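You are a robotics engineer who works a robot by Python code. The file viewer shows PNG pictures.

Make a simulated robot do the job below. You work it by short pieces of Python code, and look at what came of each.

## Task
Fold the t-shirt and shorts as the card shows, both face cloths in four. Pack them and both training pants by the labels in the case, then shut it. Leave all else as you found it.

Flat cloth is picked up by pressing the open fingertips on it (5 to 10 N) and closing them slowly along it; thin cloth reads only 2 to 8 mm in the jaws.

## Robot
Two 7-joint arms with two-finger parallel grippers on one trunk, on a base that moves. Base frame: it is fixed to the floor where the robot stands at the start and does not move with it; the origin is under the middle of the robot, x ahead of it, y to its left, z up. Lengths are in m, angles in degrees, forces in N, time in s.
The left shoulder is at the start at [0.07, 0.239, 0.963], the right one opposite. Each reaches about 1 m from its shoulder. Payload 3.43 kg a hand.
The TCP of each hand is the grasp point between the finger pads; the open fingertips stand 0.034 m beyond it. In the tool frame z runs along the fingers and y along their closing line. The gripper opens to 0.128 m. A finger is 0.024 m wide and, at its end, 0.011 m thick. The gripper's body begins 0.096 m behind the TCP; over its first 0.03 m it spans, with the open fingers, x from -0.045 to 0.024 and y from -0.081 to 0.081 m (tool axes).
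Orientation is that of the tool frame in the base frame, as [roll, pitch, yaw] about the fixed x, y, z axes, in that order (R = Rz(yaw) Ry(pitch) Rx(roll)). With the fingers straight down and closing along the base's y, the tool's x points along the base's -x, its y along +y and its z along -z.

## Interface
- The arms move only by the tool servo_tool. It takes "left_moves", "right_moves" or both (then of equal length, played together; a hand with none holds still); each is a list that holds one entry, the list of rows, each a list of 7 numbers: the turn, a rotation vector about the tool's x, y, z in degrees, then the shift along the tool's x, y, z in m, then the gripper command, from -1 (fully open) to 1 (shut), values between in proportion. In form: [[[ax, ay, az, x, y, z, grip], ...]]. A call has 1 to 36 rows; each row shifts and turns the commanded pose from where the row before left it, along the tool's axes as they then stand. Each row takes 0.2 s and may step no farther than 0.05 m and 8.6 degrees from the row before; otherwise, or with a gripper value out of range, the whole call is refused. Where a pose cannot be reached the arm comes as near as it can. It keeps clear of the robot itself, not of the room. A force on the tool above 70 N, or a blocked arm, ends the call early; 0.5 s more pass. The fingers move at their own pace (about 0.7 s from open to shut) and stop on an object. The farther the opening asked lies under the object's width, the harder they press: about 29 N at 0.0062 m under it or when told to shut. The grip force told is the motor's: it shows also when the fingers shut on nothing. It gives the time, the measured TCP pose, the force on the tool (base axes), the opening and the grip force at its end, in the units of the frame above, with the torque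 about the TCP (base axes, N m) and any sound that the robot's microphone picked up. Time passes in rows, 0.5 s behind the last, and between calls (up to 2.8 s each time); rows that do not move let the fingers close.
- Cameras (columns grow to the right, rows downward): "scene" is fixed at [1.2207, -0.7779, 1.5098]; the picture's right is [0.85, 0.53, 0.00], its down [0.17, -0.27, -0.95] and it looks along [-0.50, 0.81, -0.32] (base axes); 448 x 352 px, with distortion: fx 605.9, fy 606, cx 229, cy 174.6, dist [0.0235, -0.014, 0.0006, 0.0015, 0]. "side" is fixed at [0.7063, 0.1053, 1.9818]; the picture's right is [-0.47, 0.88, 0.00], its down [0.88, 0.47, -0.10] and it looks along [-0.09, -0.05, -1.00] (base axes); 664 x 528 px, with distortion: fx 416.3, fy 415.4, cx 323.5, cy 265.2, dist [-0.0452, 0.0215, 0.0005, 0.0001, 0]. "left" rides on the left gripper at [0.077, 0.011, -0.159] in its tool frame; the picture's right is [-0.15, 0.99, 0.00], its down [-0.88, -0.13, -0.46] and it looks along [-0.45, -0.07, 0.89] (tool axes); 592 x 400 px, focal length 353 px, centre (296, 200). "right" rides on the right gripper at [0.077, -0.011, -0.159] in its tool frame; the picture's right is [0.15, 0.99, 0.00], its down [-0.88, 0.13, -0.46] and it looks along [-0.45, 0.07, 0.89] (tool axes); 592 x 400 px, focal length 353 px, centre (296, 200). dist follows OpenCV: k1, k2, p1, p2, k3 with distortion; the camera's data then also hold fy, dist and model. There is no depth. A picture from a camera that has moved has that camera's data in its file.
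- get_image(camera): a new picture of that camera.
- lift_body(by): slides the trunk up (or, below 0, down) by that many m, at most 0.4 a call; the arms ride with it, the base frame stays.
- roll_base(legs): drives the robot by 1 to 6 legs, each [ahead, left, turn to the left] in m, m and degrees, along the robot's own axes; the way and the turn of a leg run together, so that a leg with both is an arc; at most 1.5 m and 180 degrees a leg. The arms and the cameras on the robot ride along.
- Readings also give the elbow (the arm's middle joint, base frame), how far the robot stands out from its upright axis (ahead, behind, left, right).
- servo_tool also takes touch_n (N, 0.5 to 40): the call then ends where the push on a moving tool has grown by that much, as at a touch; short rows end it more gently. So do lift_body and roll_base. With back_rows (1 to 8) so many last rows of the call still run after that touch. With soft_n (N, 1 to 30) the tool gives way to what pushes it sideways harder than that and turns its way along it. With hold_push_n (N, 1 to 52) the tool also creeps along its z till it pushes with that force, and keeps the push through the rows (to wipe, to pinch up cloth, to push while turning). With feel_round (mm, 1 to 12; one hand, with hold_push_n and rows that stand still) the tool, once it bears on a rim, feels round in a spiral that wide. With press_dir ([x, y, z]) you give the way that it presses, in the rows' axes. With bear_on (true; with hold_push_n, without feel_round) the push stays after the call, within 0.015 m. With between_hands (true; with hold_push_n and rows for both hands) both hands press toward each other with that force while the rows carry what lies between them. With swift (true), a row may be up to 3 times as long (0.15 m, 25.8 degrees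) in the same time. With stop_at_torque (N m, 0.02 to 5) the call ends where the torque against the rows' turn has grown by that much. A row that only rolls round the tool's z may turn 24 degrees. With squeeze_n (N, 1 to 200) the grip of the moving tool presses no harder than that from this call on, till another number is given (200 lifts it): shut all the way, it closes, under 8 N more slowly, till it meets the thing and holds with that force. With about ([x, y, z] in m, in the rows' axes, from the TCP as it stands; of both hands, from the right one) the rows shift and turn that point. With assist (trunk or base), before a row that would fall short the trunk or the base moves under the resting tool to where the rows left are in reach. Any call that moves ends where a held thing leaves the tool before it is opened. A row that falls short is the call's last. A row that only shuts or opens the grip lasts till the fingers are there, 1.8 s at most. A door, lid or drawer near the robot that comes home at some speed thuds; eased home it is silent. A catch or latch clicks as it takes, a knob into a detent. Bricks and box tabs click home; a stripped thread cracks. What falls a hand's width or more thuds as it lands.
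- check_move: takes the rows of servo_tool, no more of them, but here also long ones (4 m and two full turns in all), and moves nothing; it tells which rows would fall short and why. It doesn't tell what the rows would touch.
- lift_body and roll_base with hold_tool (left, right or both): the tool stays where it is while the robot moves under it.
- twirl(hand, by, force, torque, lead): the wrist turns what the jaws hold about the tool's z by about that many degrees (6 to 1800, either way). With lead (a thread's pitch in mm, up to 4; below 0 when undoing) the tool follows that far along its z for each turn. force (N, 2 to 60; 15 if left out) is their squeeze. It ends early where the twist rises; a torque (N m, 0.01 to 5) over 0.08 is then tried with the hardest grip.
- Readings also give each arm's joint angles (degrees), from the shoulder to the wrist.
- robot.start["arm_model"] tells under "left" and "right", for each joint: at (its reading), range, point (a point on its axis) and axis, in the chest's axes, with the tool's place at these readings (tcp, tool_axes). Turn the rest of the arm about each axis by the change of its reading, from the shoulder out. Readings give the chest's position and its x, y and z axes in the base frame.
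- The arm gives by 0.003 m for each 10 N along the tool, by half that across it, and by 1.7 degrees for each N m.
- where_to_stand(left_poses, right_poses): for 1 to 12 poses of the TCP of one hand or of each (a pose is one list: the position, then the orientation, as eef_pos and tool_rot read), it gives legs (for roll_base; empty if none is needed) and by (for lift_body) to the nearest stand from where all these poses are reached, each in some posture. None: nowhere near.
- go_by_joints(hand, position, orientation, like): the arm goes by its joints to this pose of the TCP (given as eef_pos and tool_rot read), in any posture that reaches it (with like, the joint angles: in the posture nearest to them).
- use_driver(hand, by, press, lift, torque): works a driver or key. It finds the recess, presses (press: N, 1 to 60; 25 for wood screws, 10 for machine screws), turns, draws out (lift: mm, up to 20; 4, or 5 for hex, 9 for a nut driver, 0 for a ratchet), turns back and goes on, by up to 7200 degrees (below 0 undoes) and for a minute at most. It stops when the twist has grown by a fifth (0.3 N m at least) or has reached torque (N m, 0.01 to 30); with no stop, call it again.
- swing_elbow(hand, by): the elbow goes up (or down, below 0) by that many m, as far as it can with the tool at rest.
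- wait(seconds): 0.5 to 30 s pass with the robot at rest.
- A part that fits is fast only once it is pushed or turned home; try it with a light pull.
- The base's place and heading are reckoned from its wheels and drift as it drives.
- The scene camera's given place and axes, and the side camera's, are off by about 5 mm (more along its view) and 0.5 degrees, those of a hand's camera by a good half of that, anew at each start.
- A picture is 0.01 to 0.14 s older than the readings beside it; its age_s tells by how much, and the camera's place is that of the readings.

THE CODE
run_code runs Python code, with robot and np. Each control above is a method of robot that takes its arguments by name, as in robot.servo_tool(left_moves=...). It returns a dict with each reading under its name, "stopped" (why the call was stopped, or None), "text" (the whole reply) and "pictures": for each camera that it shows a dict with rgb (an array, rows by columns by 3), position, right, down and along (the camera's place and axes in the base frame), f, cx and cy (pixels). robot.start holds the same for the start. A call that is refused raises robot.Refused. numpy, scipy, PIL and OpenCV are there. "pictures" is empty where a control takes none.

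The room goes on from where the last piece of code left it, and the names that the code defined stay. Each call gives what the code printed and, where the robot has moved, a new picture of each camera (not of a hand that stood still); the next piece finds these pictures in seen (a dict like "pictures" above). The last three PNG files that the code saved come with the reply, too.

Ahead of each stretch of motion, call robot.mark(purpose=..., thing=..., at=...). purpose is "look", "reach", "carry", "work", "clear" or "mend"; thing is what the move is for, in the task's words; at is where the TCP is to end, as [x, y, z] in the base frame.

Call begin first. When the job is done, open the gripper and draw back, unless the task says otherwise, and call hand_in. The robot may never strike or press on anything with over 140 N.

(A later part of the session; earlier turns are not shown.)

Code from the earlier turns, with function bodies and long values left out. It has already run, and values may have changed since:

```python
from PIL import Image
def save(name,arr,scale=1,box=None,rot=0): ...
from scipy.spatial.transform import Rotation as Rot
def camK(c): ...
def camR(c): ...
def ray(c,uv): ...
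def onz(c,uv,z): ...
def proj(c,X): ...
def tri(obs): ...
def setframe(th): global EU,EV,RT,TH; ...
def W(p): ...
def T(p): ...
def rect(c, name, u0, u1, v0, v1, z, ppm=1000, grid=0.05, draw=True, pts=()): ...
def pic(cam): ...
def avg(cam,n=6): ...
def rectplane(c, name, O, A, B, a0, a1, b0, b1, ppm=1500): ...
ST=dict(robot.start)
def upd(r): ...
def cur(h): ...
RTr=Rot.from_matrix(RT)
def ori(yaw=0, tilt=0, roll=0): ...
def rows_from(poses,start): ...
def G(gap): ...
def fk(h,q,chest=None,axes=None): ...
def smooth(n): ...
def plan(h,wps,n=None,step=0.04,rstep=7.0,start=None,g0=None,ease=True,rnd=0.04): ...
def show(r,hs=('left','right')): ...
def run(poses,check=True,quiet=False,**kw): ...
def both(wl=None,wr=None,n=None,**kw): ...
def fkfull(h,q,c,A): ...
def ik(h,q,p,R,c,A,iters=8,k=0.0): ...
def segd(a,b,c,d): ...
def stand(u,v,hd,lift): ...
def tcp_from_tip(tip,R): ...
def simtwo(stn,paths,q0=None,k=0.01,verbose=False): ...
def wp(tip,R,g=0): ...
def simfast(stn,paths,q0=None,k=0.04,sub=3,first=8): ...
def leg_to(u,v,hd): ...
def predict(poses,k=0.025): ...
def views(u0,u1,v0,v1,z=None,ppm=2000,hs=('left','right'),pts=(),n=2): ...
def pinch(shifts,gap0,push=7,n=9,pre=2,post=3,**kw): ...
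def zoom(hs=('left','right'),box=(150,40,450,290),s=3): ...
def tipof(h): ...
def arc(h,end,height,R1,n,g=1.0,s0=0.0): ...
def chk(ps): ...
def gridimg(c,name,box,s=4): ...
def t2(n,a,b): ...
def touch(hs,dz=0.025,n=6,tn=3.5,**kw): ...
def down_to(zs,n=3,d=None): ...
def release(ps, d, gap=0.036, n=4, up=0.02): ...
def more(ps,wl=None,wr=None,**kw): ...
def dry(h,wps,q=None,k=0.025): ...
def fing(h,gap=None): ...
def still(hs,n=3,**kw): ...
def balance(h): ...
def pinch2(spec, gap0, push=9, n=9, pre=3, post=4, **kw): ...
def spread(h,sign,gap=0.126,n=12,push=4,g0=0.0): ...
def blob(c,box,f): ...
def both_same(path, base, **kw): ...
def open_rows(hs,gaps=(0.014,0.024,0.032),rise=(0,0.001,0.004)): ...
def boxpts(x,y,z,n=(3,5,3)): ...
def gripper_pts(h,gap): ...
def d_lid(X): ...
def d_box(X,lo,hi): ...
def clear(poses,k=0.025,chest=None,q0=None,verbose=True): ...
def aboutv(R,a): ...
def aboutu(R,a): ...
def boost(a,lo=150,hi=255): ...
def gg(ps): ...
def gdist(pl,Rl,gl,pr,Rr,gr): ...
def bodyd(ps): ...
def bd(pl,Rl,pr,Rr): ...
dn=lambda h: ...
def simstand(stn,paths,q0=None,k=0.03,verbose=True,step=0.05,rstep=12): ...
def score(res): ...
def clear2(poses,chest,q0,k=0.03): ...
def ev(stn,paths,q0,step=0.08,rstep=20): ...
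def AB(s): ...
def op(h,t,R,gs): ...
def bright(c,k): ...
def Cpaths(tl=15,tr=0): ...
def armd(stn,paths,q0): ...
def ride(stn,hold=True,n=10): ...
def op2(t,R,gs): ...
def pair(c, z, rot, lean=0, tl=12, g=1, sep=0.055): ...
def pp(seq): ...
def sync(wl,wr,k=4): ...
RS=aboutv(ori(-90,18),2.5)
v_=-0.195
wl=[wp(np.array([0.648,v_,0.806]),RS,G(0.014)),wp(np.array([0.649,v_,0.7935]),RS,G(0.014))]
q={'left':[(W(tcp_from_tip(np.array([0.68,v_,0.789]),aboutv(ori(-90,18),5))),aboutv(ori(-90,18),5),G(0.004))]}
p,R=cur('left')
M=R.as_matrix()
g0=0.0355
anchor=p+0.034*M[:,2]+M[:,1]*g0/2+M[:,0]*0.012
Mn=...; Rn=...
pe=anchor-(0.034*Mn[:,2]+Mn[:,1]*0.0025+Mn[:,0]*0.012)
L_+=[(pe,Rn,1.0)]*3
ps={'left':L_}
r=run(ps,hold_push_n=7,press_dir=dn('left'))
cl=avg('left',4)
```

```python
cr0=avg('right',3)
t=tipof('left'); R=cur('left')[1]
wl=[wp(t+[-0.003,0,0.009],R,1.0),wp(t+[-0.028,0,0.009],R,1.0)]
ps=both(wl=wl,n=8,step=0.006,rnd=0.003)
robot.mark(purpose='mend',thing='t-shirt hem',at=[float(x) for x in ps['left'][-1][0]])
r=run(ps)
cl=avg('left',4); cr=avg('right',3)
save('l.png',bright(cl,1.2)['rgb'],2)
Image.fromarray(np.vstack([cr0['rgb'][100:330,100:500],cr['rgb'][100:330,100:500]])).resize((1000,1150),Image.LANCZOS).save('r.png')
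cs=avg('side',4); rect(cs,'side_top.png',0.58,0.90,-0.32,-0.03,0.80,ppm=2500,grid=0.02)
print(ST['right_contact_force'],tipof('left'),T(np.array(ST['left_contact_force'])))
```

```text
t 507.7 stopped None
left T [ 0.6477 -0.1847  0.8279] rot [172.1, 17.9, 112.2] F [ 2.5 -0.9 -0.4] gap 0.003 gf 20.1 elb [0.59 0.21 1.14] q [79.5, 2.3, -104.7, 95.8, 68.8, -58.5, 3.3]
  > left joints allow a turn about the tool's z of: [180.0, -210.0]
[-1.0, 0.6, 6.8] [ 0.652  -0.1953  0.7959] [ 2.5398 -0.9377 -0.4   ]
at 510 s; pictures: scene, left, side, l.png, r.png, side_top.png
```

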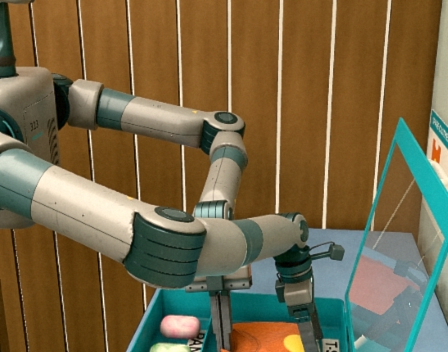

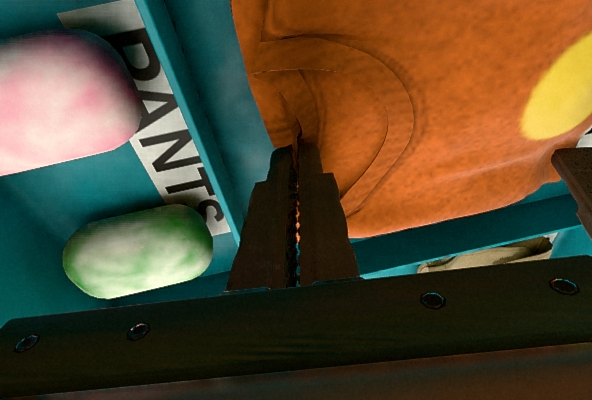

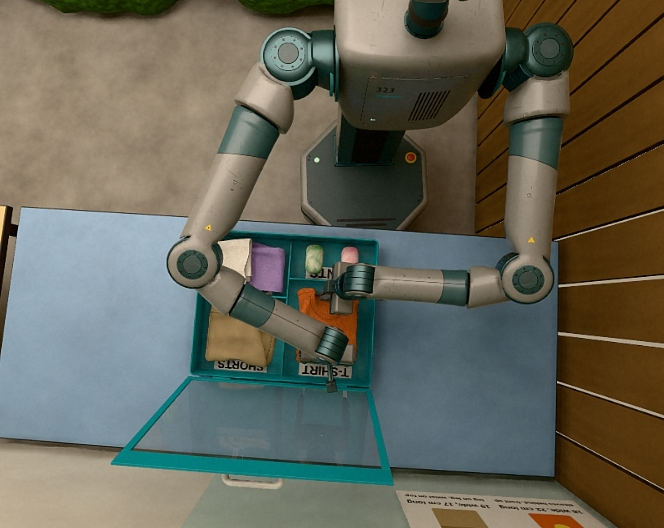

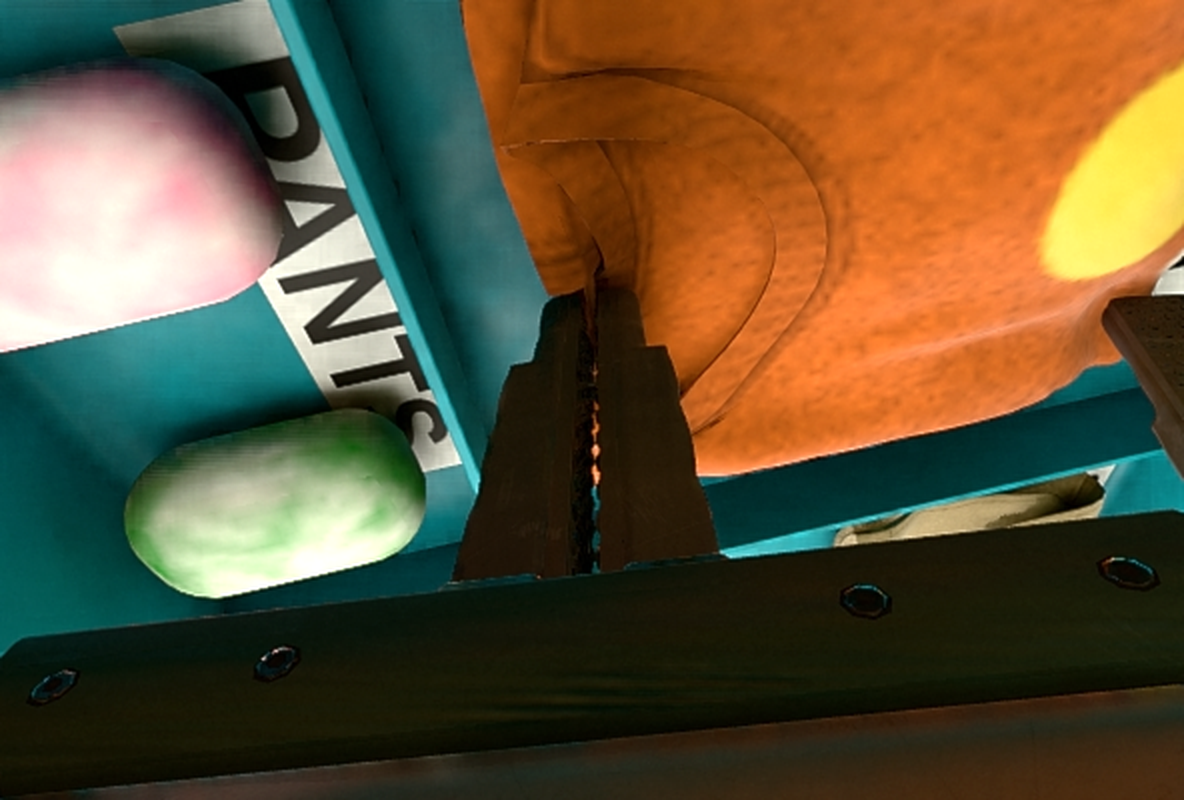

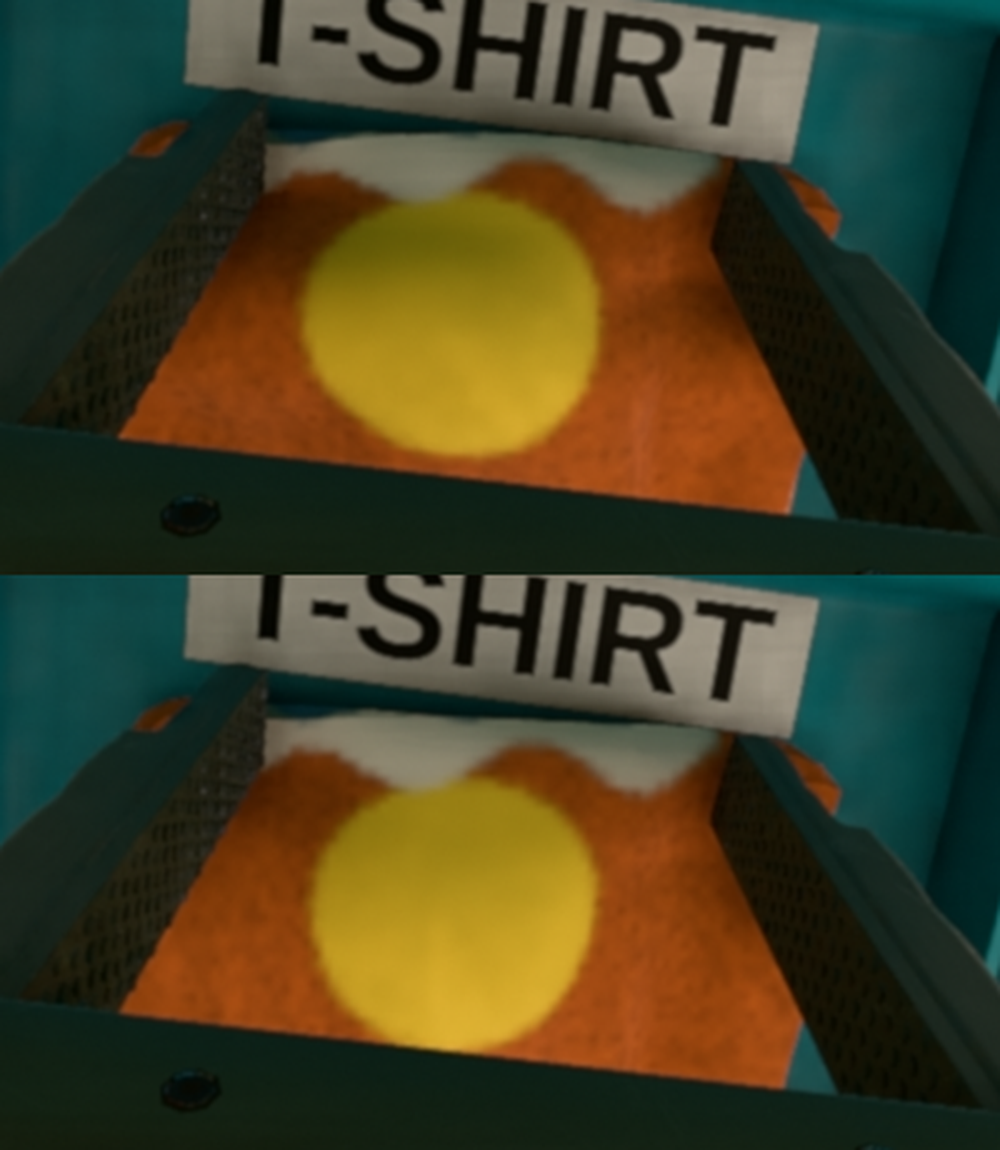

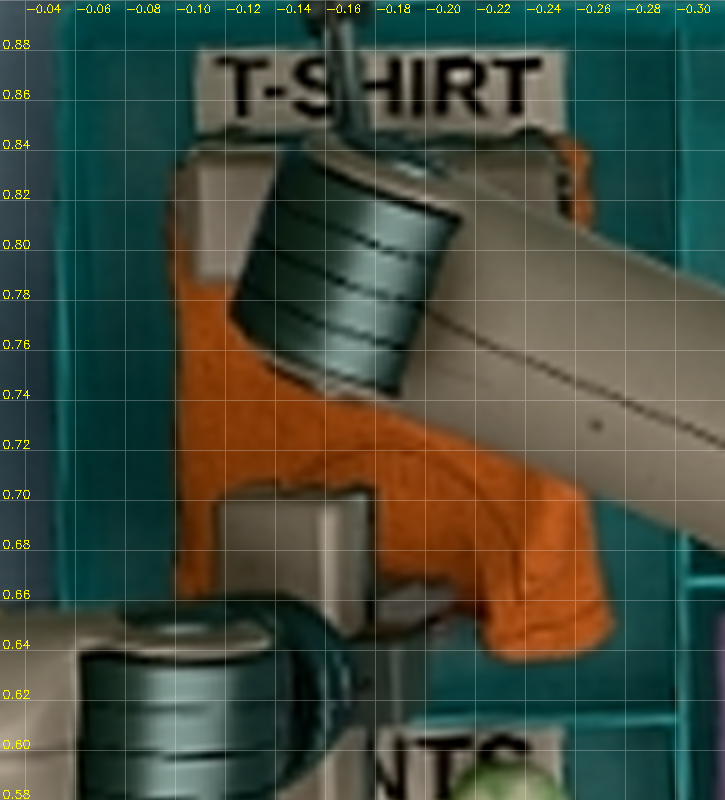

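```python
cl=avg('left',8); b=bright(cl,1.35)
A=rect(b,'a.png',0.60,0.74,-0.29,-0.10,0.789,ppm=5000,grid=0.01)
save('l.png',b['rgb'],6,box=(220,40,380,200))
sc=avg('scene',6); save('scene.png',sc['rgb'],6,box=(180,290,350,352))
```

```text
at 515 s; pictures: a.png, l.png, scene.png
```

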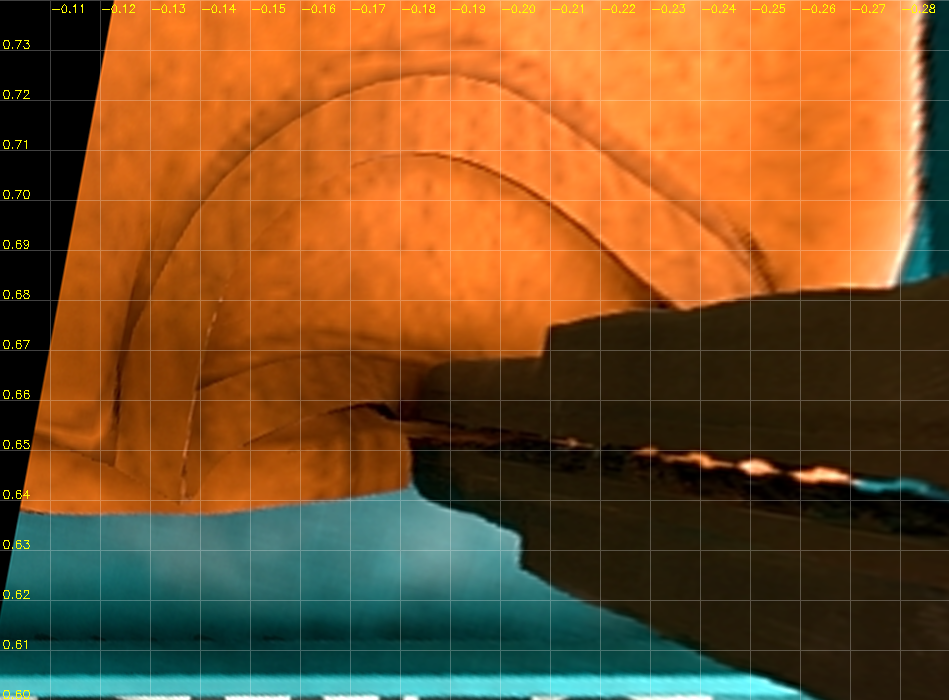

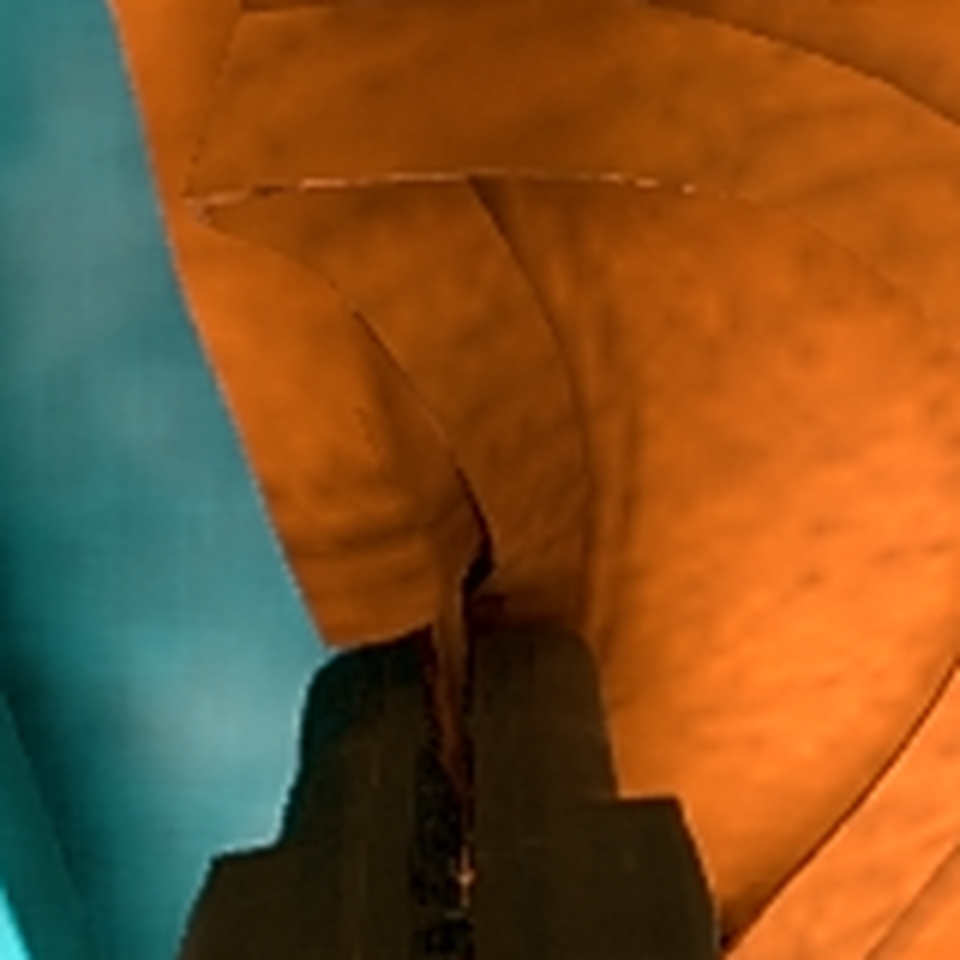

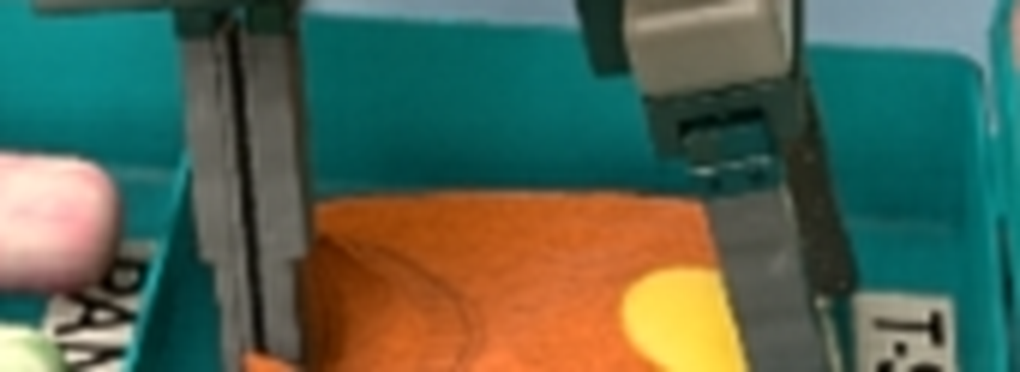

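```python
t=tipof('left'); R=cur('left')[1]; R2=aboutv(R,-5)
ps=both(wl=[wp(t+[-0.011,0,-0.001],R,1.0)],n=4)
robot.mark(purpose='mend',thing='t-shirt hem',at=[float(x) for x in ps['left'][-1][0]])
r=run(ps); print(ST['right_contact_force'],tipof('left'))
t=tipof('left'); R=cur('left')[1]; R2=aboutv(R,-5)
L_=[(W(tcp_from_tip(t+d,Rr)),Rr,g) for d,Rr,g in((np.array([0,0,-0.002]),aboutv(R,-2),1.0),(np.array([0,0,-0.003]),aboutv(R,-4),G(0.014)),(np.array([0,0,-0.003]),R2,G(0.018)),(np.array([0,0,-0.003]),R2,G(0.018)),(np.array([0,0,-0.003]),R2,G(0.018)))]
ps=more({'left':L_},wl=[wp(t+[0.001,0.003,0.04],R2,G(0.018))],step=0.012)
clear(ps)
robot.mark(purpose='clear',thing='t-shirt hem',at=[float(x) for x in ps['left'][-1][0]])
r=run(ps)
cl=avg('left',6); b=bright(cl,1.35)
A=rect(b,'a.png',0.60,0.74,-0.29,-0.10,0.789,ppm=5000,grid=0.01)
save('l.png',bright(cl,1.2)['rgb'],2)
cs=avg('side',4); rect(cs,'side_top.png',0.58,0.90,-0.32,-0.03,0.80,ppm=2500,grid=0.02)
```

```text
t 516.8 stopped None
left T [ 0.6365 -0.1841  0.827 ] rot [171.8, 17.9, 111.9] F [ 5.7 -1.2  0.2] gap 0.003 gf 20.7 elb [0.59 0.22 1.14] q [79.3, 2.5, -104.9, 97.9, 67.1, -59.1, 5.4]
  > left joints allow a turn about the tool's z of: [200.0, -210.0]
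[-1.8, 0.5, 7.2] [ 0.6408 -0.1947  0.795 ]
left {'case': (0.002, 'hand', 5)} [ 77   4 -95  97  74 -67  -2] elb [0.59 0.23 1.13]
t 520.1 stopped None
left T [ 0.64   -0.1819  0.8669] rot [177.2, 18.0, 113.5] F [ 0.8 -0.2 -0.6] gap 0.0178 gf 0.1 elb [0.59 0.22 1.16] q [82.4, 3.1, -101.7, 96.5, 78.1, -60.9, 0.0]
  > left joints allow a turn about the tool's z of: [90.0, -200.0]
at 520 s; pictures: scene, left, side, a.png, l.png, side_top.png
```

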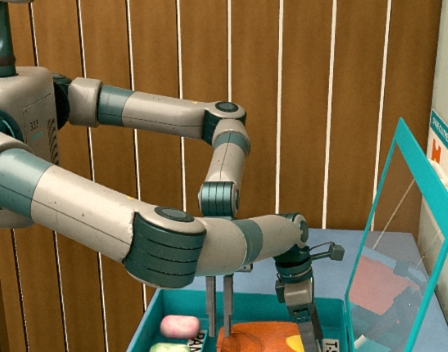

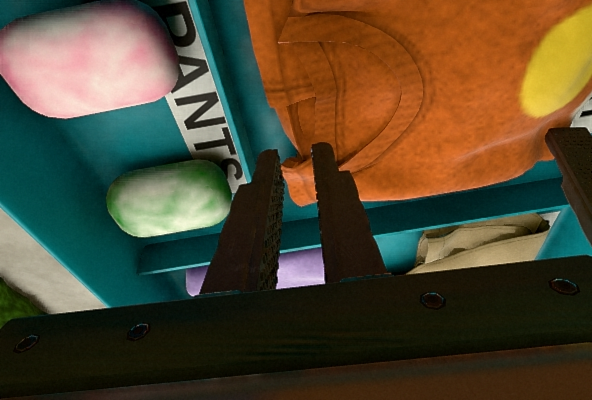

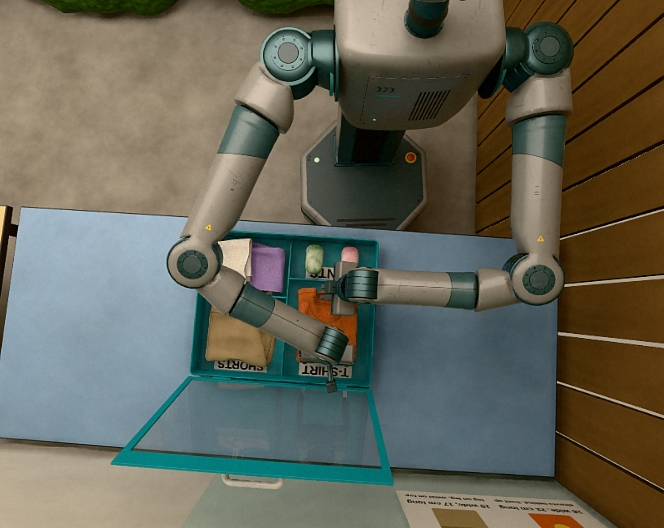

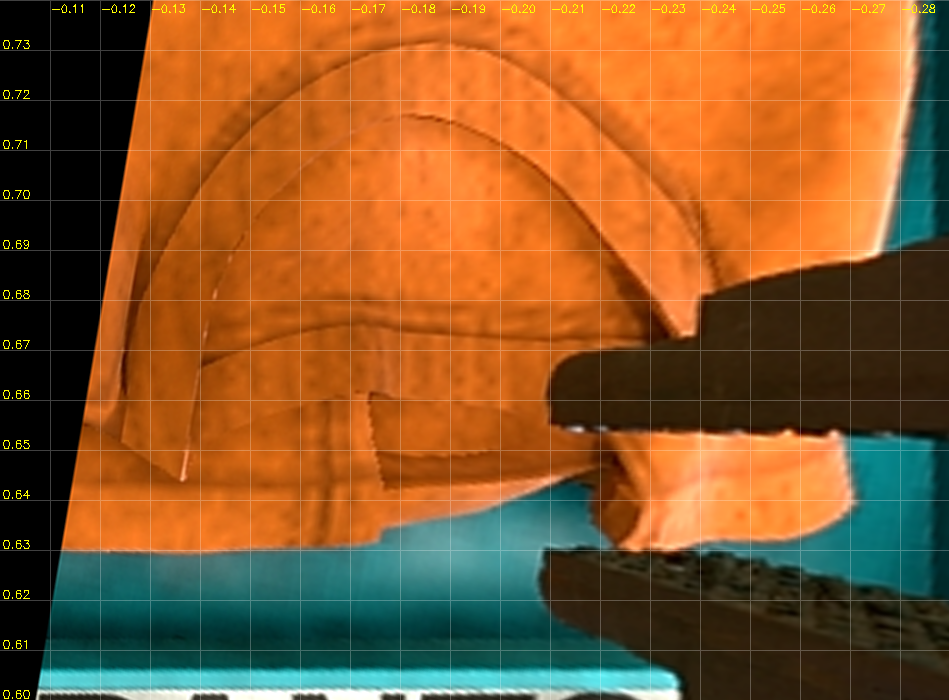

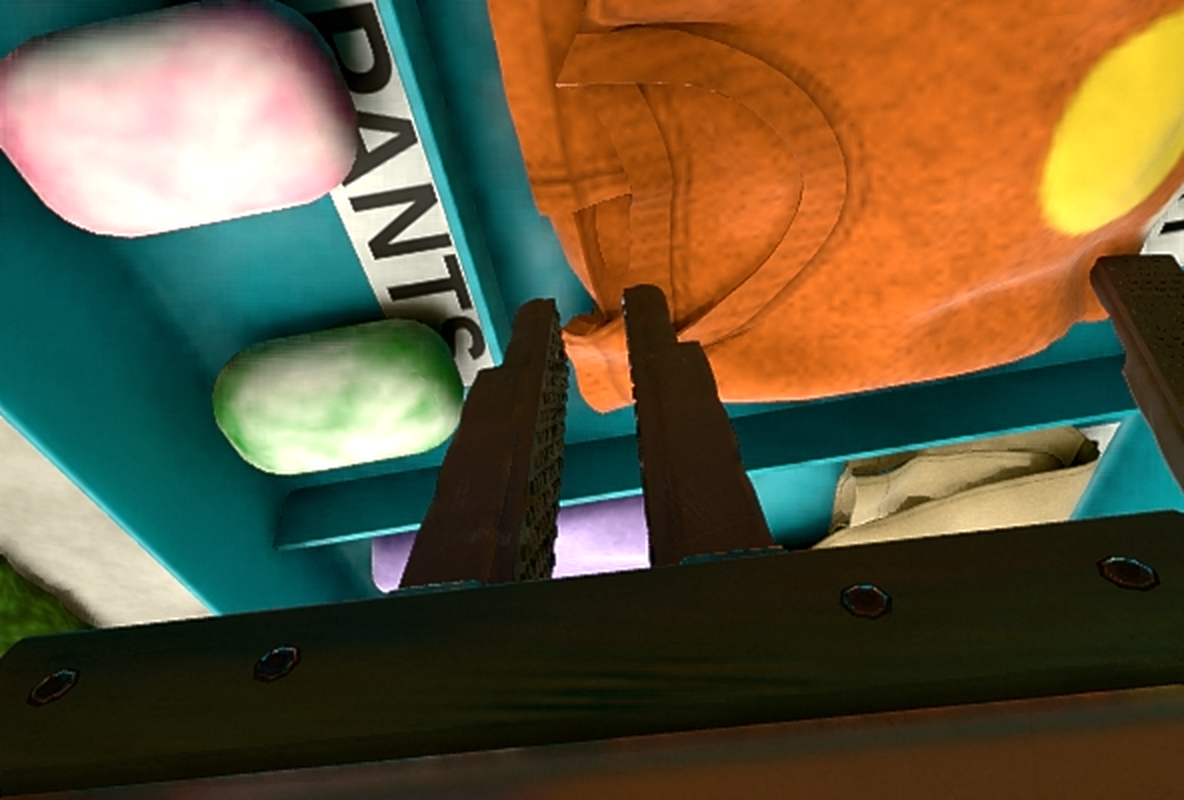

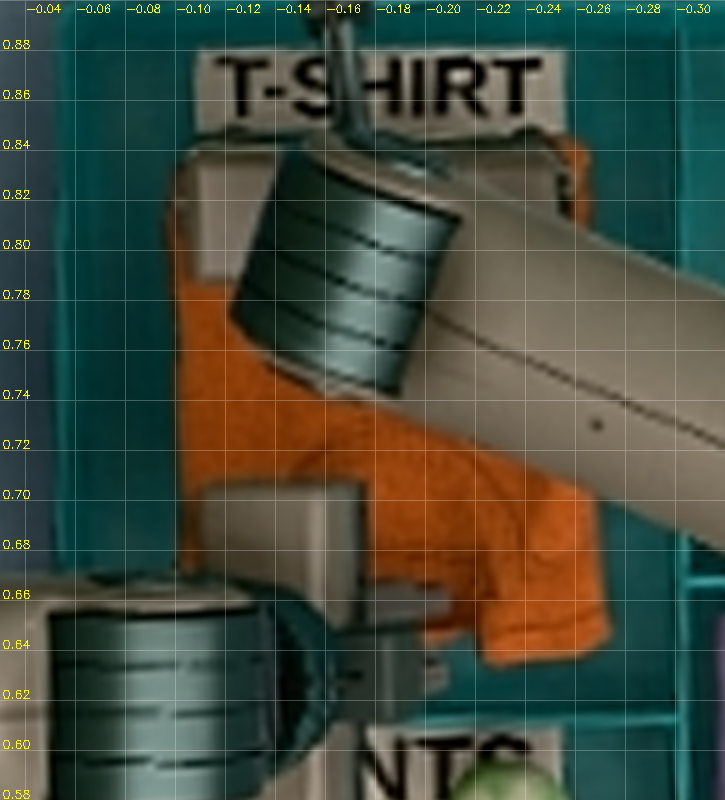

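```python
cs=avg('side',12); sc=avg('scene',12)
save('h1.png',cs['rgb'],10,box=(205,455,305,505))
save('h2.png',sc['rgb'],8,box=(368,105,448,235))
save('h3.png',cs['rgb'],3.5,box=(100,350,410,500))
```

```text
at 520 s; pictures: h1.png, h2.png, h3.png
```

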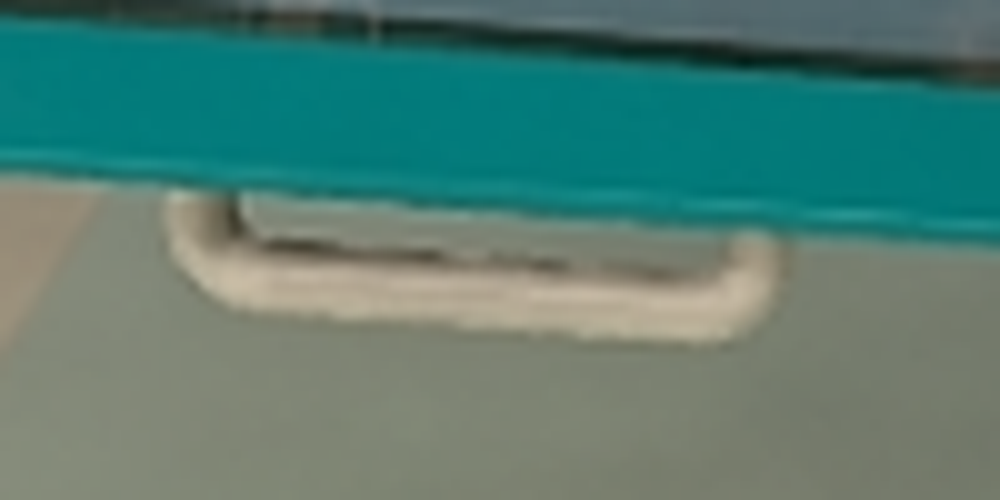

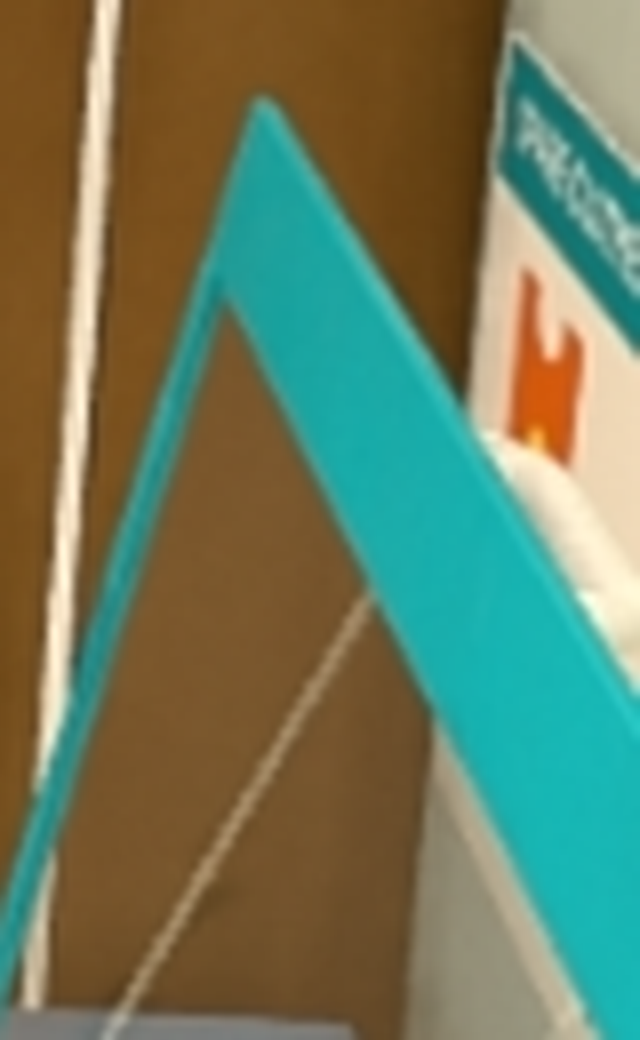

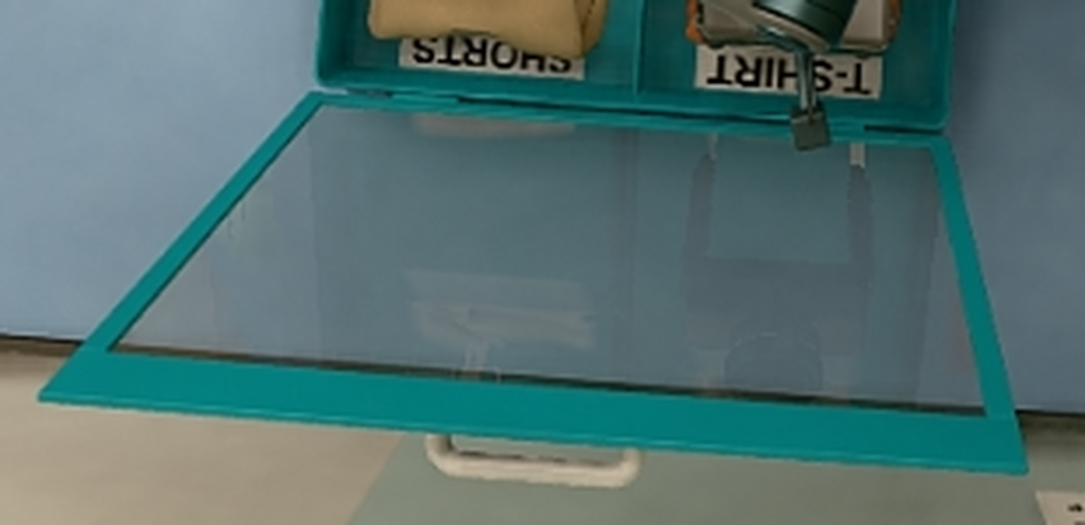

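```python
def TR(a,b):
    X,e=tri([(cs,np.array(a)-0.5),(sc,np.array(b)-0.5)]); print(np.round(T(X),4),e); return T(X)
TR((393.4,484.3),(400.9,117.3))
TR((381.5,468),(396.3,141.5))
TR((279,485),(431,162.5))
TR((227,482),(447,183))
gridimg(sc,'h2.png',(388,140,448,210),s=14)
for px in((111.5,464),(393.4,484.3),(131,450.5),(381.5,468)):
    print(px,[np.round(T(onz(cs,np.array(px)-0.5,z)),3).tolist() for z in(1.20,1.25)])
for px in((221.5,476),(283.5,480),(252,485)):
    print(px,[np.round(T(onz(cs,np.array(px)-0.5,z)),3).tolist() for z in(1.20,1.22,1.24)])
```

```text
[ 0.9722 -0.0607  1.2522] [array([ 0.2, -3.9]), array([ 3.2, -1. ])]
[ 0.9643 -0.0753  1.2081] [array([ 0.1, -2.7]), array([ 2.4, -0.7])]
[ 0.996  -0.2552  1.2244] [array([ 0.7, -4.5]), array([ 4.5, -1.4])]
[ 1.0004 -0.3474  1.2213] [array([ 0.8, -3.3]), array([ 3.8, -1.2])]
(111.5, 464) [[0.999, -0.567, 1.2], [0.979, -0.543, 1.25]]
(393.4, 484.3) [[1.0, -0.051, 1.2], [0.98, -0.06, 1.25]]
(131, 450.5) [[0.972, -0.533, 1.2], [0.954, -0.512, 1.25]]
(381.5, 468) [[0.972, -0.074, 1.2], [0.954, -0.082, 1.25]]
(221.5, 476) [[1.005, -0.363, 1.2], [0.997, -0.359, 1.22], [0.989, -0.355, 1.24]]
(283.5, 480) [[1.005, -0.25, 1.2], [0.996, -0.249, 1.22], [0.988, -0.248, 1.24]]
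(252, 485) [[1.017, -0.307, 1.2], [1.009, -0.304, 1.22], [1.0, -0.301, 1.24]]
at 520 s; pictures: h2.png
```

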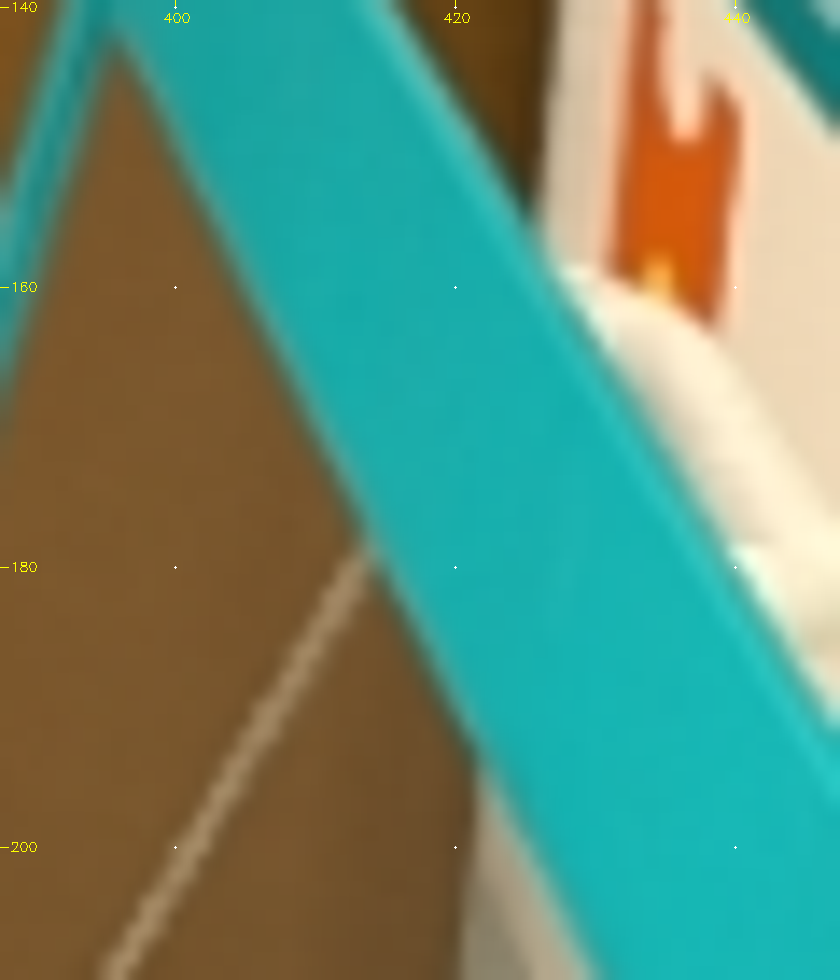

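```python
HG=np.array([0.893,-0.302,0.849]); BAR=np.array([1.002,-0.302,1.222])
def lidpose(a,R0,tip0):
    # a: degrees of closing
    Ry=Rot.from_euler('y',-a,degrees=True)
    return HG+Ry.apply(tip0-HG), RTr*Ry*RTr.inv()*R0
for yaw in(-90,-270):
  RG=aboutv(ori(yaw),-8); zt=T(RG.as_matrix()[:,2]); tip0=BAR+0.016*zt
  if yaw==-90: print(zt,[np.round(lidpose(a,RG,tip0)[0],3) for a in(0,50,101)],T(lidpose(101,RG,tip0)[1].as_matrix()[:,2]))
  for stn in((0.235,-0.046,5.5,0.40),(0.235,-0.046,5.5,0.46),(0.26,-0.043,5.5,0.46)):
    path=[wp(np.array([0.90,-0.30,1.29]),aboutv(ori(yaw),10)),wp(tip0-0.06*zt,RG),wp(tip0,RG)]+[wp(*lidpose(a,RG,tip0)) for a in(15,30,45,60,75,90,101)]
    w,d,lim,log,q=simfast(stn,{'right':path},first=12)
    print(yaw,stn,'err %.3f lim %.2f'%(w,lim))
    for l in (log if stn[3]==0.46 and stn[0]==0.235 else log[1:2]+log[-1:]): print('    ',l)
```

```text
[-0.1392 -0.     -0.9903] [array([ 1.   , -0.302,  1.206]), array([ 0.688, -0.302,  1.16 ]), array([ 0.522, -0.302,  0.886])] [0.9986 0.     0.0523]
-90 (0.235, -0.046, 5.5, 0.4) err 0.748 lim 1.00
     [('r', [105, 25, -97, 41, -77, 108, -68], [0.73, -0.39, 1.47])]
     [('r', [41, -23, -147, 120, -93, 115, 154], [0.54, -0.07, 1.05])]
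-90 (0.235, -0.046, 5.5, 0.46) err 0.741 lim 1.00
     [('r', [106, 50, -93, 101, -86, 92, -35], [0.64, -0.56, 1.51])]
     [('r', [101, 28, -97, 47, -78, 103, -65], [0.73, -0.41, 1.5])]
     [('r', [97, 31, -98, 54, -79, 97, -62], [0.73, -0.43, 1.47])]
     [('r', [102, 50, -98, 99, -88, 86, -36], [0.65, -0.56, 1.48])]
     [('r', [101, 62, -97, 132, -105, 83, -14], [0.59, -0.62, 1.46])]
     [('r', [90, 70, -99, 144, -135, 90, 6], [0.54, -0.65, 1.42])]
     [('r', [70, 67, -126, 144, -164, 115, 22], [0.53, -0.64, 1.34])]
     [('r', [58, 6, -147, 144, -164, 115, 88], [0.67, -0.27, 1.17])]
     [('r', [37, -23, -147, 144, -129, 115, 135], [0.52, -0.07, 1.1])]
     [('r', [39, -23, -147, 112, -107, 115, 143], [0.53, -0.07, 1.1])]
-90 (0.26, -0.043, 5.5, 0.46) err 0.776 lim 1.00
     [('r', [102, 33, -97, 57, -77, 102, -59], [0.74, -0.44, 1.5])]
     [('r', [35, -23, -147, 110, -103, 115, 145], [0.53, -0.07, 1.09])]
-270 (0.235, -0.046, 5.5, 0.4) err 1.325 lim 1.00
     [('r', [105, 25, -95, 41, -79, 109, 113], [0.73, -0.39, 1.46])]
     [('r', [4, 82, -134, 144, -164, 115, 172], [0.35, -0.7, 1.28])]
-270 (0.235, -0.046, 5.5, 0.46) err 1.266 lim 1.00
     [('r', [101, 50, -86, 101, -89, 96, 146], [0.65, -0.56, 1.48])]
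     [('r', [100, 28, -93, 47, -81, 104, 115], [0.73, -0.41, 1.49])]
     [('r', [96, 31, -95, 54, -81, 99, 119], [0.73, -0.43, 1.46])]
     [('r', [101, 50, -95, 99, -88, 88, 144], [0.65, -0.56, 1.48])]
     [('r', [99, 62, -94, 132, -105, 85, 166], [0.59, -0.62, 1.46])]
     [('r', [73, 69, -78, 144, -133, 95, 172], [0.54, -0.65, 1.38])]
     [('r', [23, 77, -71, 144, -164, 101, 172], [0.43, -0.68, 1.31])]
     [('r', [-8, 83, -80, 144, -164, 109, 172], [0.36, -0.7, 1.34])]
     [('r', [-11, 74, -102, 144, -164, 115, 172], [0.33, -0.68, 1.28])]
     [('r', [1, 72, -128, 144, -164, 115, 172], [0.35, -0.68, 1.27])]
-270 (0.26, -0.043, 5.5, 0.46) err 1.322 lim 1.00
     [('r', [100, 33, -92, 57, -80, 104, 121], [0.74, -0.44, 1.49])]
     [('r', [-3, 75, -130, 144, -164, 115, 172], [0.36, -0.68, 1.29])]
at 520 s; pictures: none, as the robot has not moved
```

```python
for be in(35,45,55):
  RG=aboutv(ori(-90,-be),-12); zt=T(RG.as_matrix()[:,2]); tip0=BAR+0.018*zt
  for stn in((0.22,-0.047,5.5,0.48),(0.25,-0.03,10,0.48),(0.22,-0.02,20,0.48),(0.22,-0.047,5.5,0.40)):
    path=[wp(np.array([0.90,-0.33,1.29]),aboutv(ori(-90,-be),10)),wp(tip0-0.07*zt,RG),wp(tip0,RG)]+[wp(*lidpose(a,RG,tip0)) for a in(15,30,45,60,75,90,101)]
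    w,d,lim,log,q=simfast(stn,{'right':path},first=12)
    print(be,stn,'err %.3f lim %.2f'%(w,lim))
    if w<0.004 or (be==45 and stn[2]==5.5 and stn[3]==0.48):
        for l in log: print('    ',l)
```

```text
35 (0.22, -0.047, 5.5, 0.48) err 0.578 lim 1.00
35 (0.25, -0.03, 10, 0.48) err 0.545 lim 1.00
35 (0.22, -0.02, 20, 0.48) err 0.505 lim 1.00
35 (0.22, -0.047, 5.5, 0.4) err 0.477 lim 1.00
45 (0.22, -0.047, 5.5, 0.48) err 1.907 lim 1.00
     [('r', [83, 65, -74, 86, -56, 73, -72], [0.55, -0.63, 1.43])]
     [('r', [89, 33, -78, 19, -55, 106, -86], [0.71, -0.45, 1.44])]
     [('r', [88, 11, -81, 2, -61, 114, -108], [0.74, -0.29, 1.43])]
     [('r', [79, -23, -101, 2, -81, 115, -172], [0.66, -0.05, 1.37])]
     [('r', [43, -23, -119, 2, -99, 108, -172], [0.54, -0.06, 1.15])]
     [('r', [-27, -23, -106, 2, -86, 71, -172], [0.11, -0.1, 1.11])]
     [('r', [-36, -23, -103, 2, -84, 115, -172], [0.07, -0.11, 1.14])]
     [('r', [-66, -23, -147, 2, -158, 59, -172], [-0.07, -0.13, 1.31])]
     [('r', [-66, -23, -147, 2, -163, -115, -60], [-0.07, -0.13, 1.31])]
     [('r', [-66, -23, -147, 2, -164, -115, -14], [-0.07, -0.13, 1.31])]
45 (0.25, -0.03, 10, 0.48) err 0.321 lim 1.00
45 (0.22, -0.02, 20, 0.48) err 0.329 lim 1.00
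45 (0.22, -0.047, 5.5, 0.4) err 0.321 lim 1.00
55 (0.22, -0.047, 5.5, 0.48) err 0.310 lim 1.00
55 (0.25, -0.03, 10, 0.48) err 0.308 lim 1.00
55 (0.22, -0.02, 20, 0.48) err 0.317 lim 1.00
55 (0.22, -0.047, 5.5, 0.4) err 0.234 lim 1.00
at 520 s; pictures: none, as the robot has not moved
```

```python
def barat(a): return HG+Rot.from_euler('y',-a,degrees=True).apply(BAR-HG)
def handat(a,be,psi,dep=0.014):
    R=aboutv(ori(-90,-be),psi); return barat(a)+dep*T(R.as_matrix()[:,2]),R
psi_of=lambda a,pe: np.interp(a,[0,30,55,80,101],[-8,-3,8,pe-17,pe])
for be in(20,30,40):
  for stn in((0.205,-0.048,5.5,0.49),(0.22,-0.047,5.5,0.49),(0.19,-0.01,15,0.49)):
   for pe in(50,):
    t_,R_=handat(0,be,-8); zt=T(R_.as_matrix()[:,2])
    path=[wp(np.array([0.90,-0.33,1.29]),aboutv(ori(-90,-be),10)),wp(t_-0.06*zt,R_),wp(t_,R_)]+[wp(*handat(a,be,psi_of(a,pe))) for a in(15,30,45,60,70,80,90,101)]
    w,d,lim,log,q=simfast(stn,{'right':path},first=12)
    print(be,stn,'err %.3f lim %.2f'%(w,lim))
    if be==30 or w<0.002:
        for l in log[1:]: print('    ',l)
```

```text
20 (0.205, -0.048, 5.5, 0.49) err 0.477 lim 1.00
20 (0.22, -0.047, 5.5, 0.49) err 0.608 lim 1.00
20 (0.19, -0.01, 15, 0.49) err 0.397 lim 1.00
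30 (0.205, -0.048, 5.5, 0.49) err 0.444 lim 1.00
     [('r', [92, 27, -84, 17, -66, 102, -88], [0.71, -0.4, 1.47])]
     [('r', [87, 32, -83, 34, -65, 94, -79], [0.69, -0.44, 1.44])]
     [('r', [86, 52, -82, 76, -65, 83, -60], [0.61, -0.57, 1.44])]
     [('r', [83, 65, -82, 102, -68, 75, -50], [0.54, -0.63, 1.43])]
     [('r', [76, 77, -81, 124, -78, 62, -43], [0.46, -0.68, 1.43])]
     [('r', [63, 87, -85, 140, -102, 45, -36], [0.39, -0.7, 1.43])]
     [('r', [48, 90, -91, 144, -143, 32, -17], [0.36, -0.7, 1.43])]
     [('r', [23, 87, -88, 144, -164, 34, 16], [0.36, -0.7, 1.4])]
     [('r', [-17, 80, -61, 144, -164, 43, 19], [0.32, -0.7, 1.35])]
     [('r', [-49, 43, -11, 119, -162, 4, -65], [0.11, -0.59, 1.22])]
30 (0.22, -0.047, 5.5, 0.49) err 0.610 lim 1.00
     [('r', [91, 34, -84, 33, -64, 99, -79], [0.7, -0.45, 1.47])]
     [('r', [87, 36, -84, 43, -64, 92, -75], [0.7, -0.47, 1.44])]
     [('r', [86, 54, -83, 80, -65, 82, -58], [0.62, -0.58, 1.44])]
     [('r', [83, 67, -82, 105, -68, 74, -49], [0.55, -0.64, 1.43])]
     [('r', [76, 79, -82, 126, -78, 62, -42], [0.46, -0.68, 1.43])]
     [('r', [63, 88, -86, 142, -104, 44, -35], [0.39, -0.7, 1.43])]
     [('r', [48, 91, -94, 144, -147, 31, -15], [0.37, -0.7, 1.44])]
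     [('r', [29, 88, -98, 144, -164, 37, 21], [0.37, -0.7, 1.41])]
     [('r', [-2, 82, -83, 144, -164, 53, 26], [0.35, -0.7, 1.36])]
     [('r', [-40, 71, -47, 144, -164, 46, 10], [0.26, -0.68, 1.31])]
30 (0.19, -0.01, 15, 0.49) err 0.403 lim 1.00
     [('r', [92, 44, -83, 26, -67, 103, -87], [0.71, -0.41, 1.47])]
     [('r', [86, 48, -82, 39, -65, 95, -80], [0.69, -0.43, 1.44])]
     [('r', [84, 67, -80, 78, -64, 85, -64], [0.61, -0.54, 1.44])]
     [('r', [79, 81, -79, 102, -65, 76, -56], [0.52, -0.6, 1.44])]
     [('r', [71, 94, -80, 123, -72, 60, -54], [0.43, -0.64, 1.46])]
     [('r', [60, 105, -89, 138, -91, 36, -52], [0.36, -0.65, 1.49])]
     [('r', [62, 107, -112, 143, -136, 19, -28], [0.34, -0.65, 1.49])]
     [('r', [96, 116, -147, 140, -164, 17, -25], [0.25, -0.65, 1.41])]
     [('r', [106, 132, -147, 134, -160, 10, -50], [0.15, -0.61, 1.35])]
     [('r', [110, 142, -147, 124, -158, -4, -68], [0.1, -0.57, 1.32])]
40 (0.205, -0.048, 5.5, 0.49) err 0.515 lim 1.00
40 (0.22, -0.047, 5.5, 0.49) err 0.735 lim 1.00
40 (0.19, -0.01, 15, 0.49) err 2.090 lim 1.00
at 520 s; pictures: none, as the robot has not moved
```

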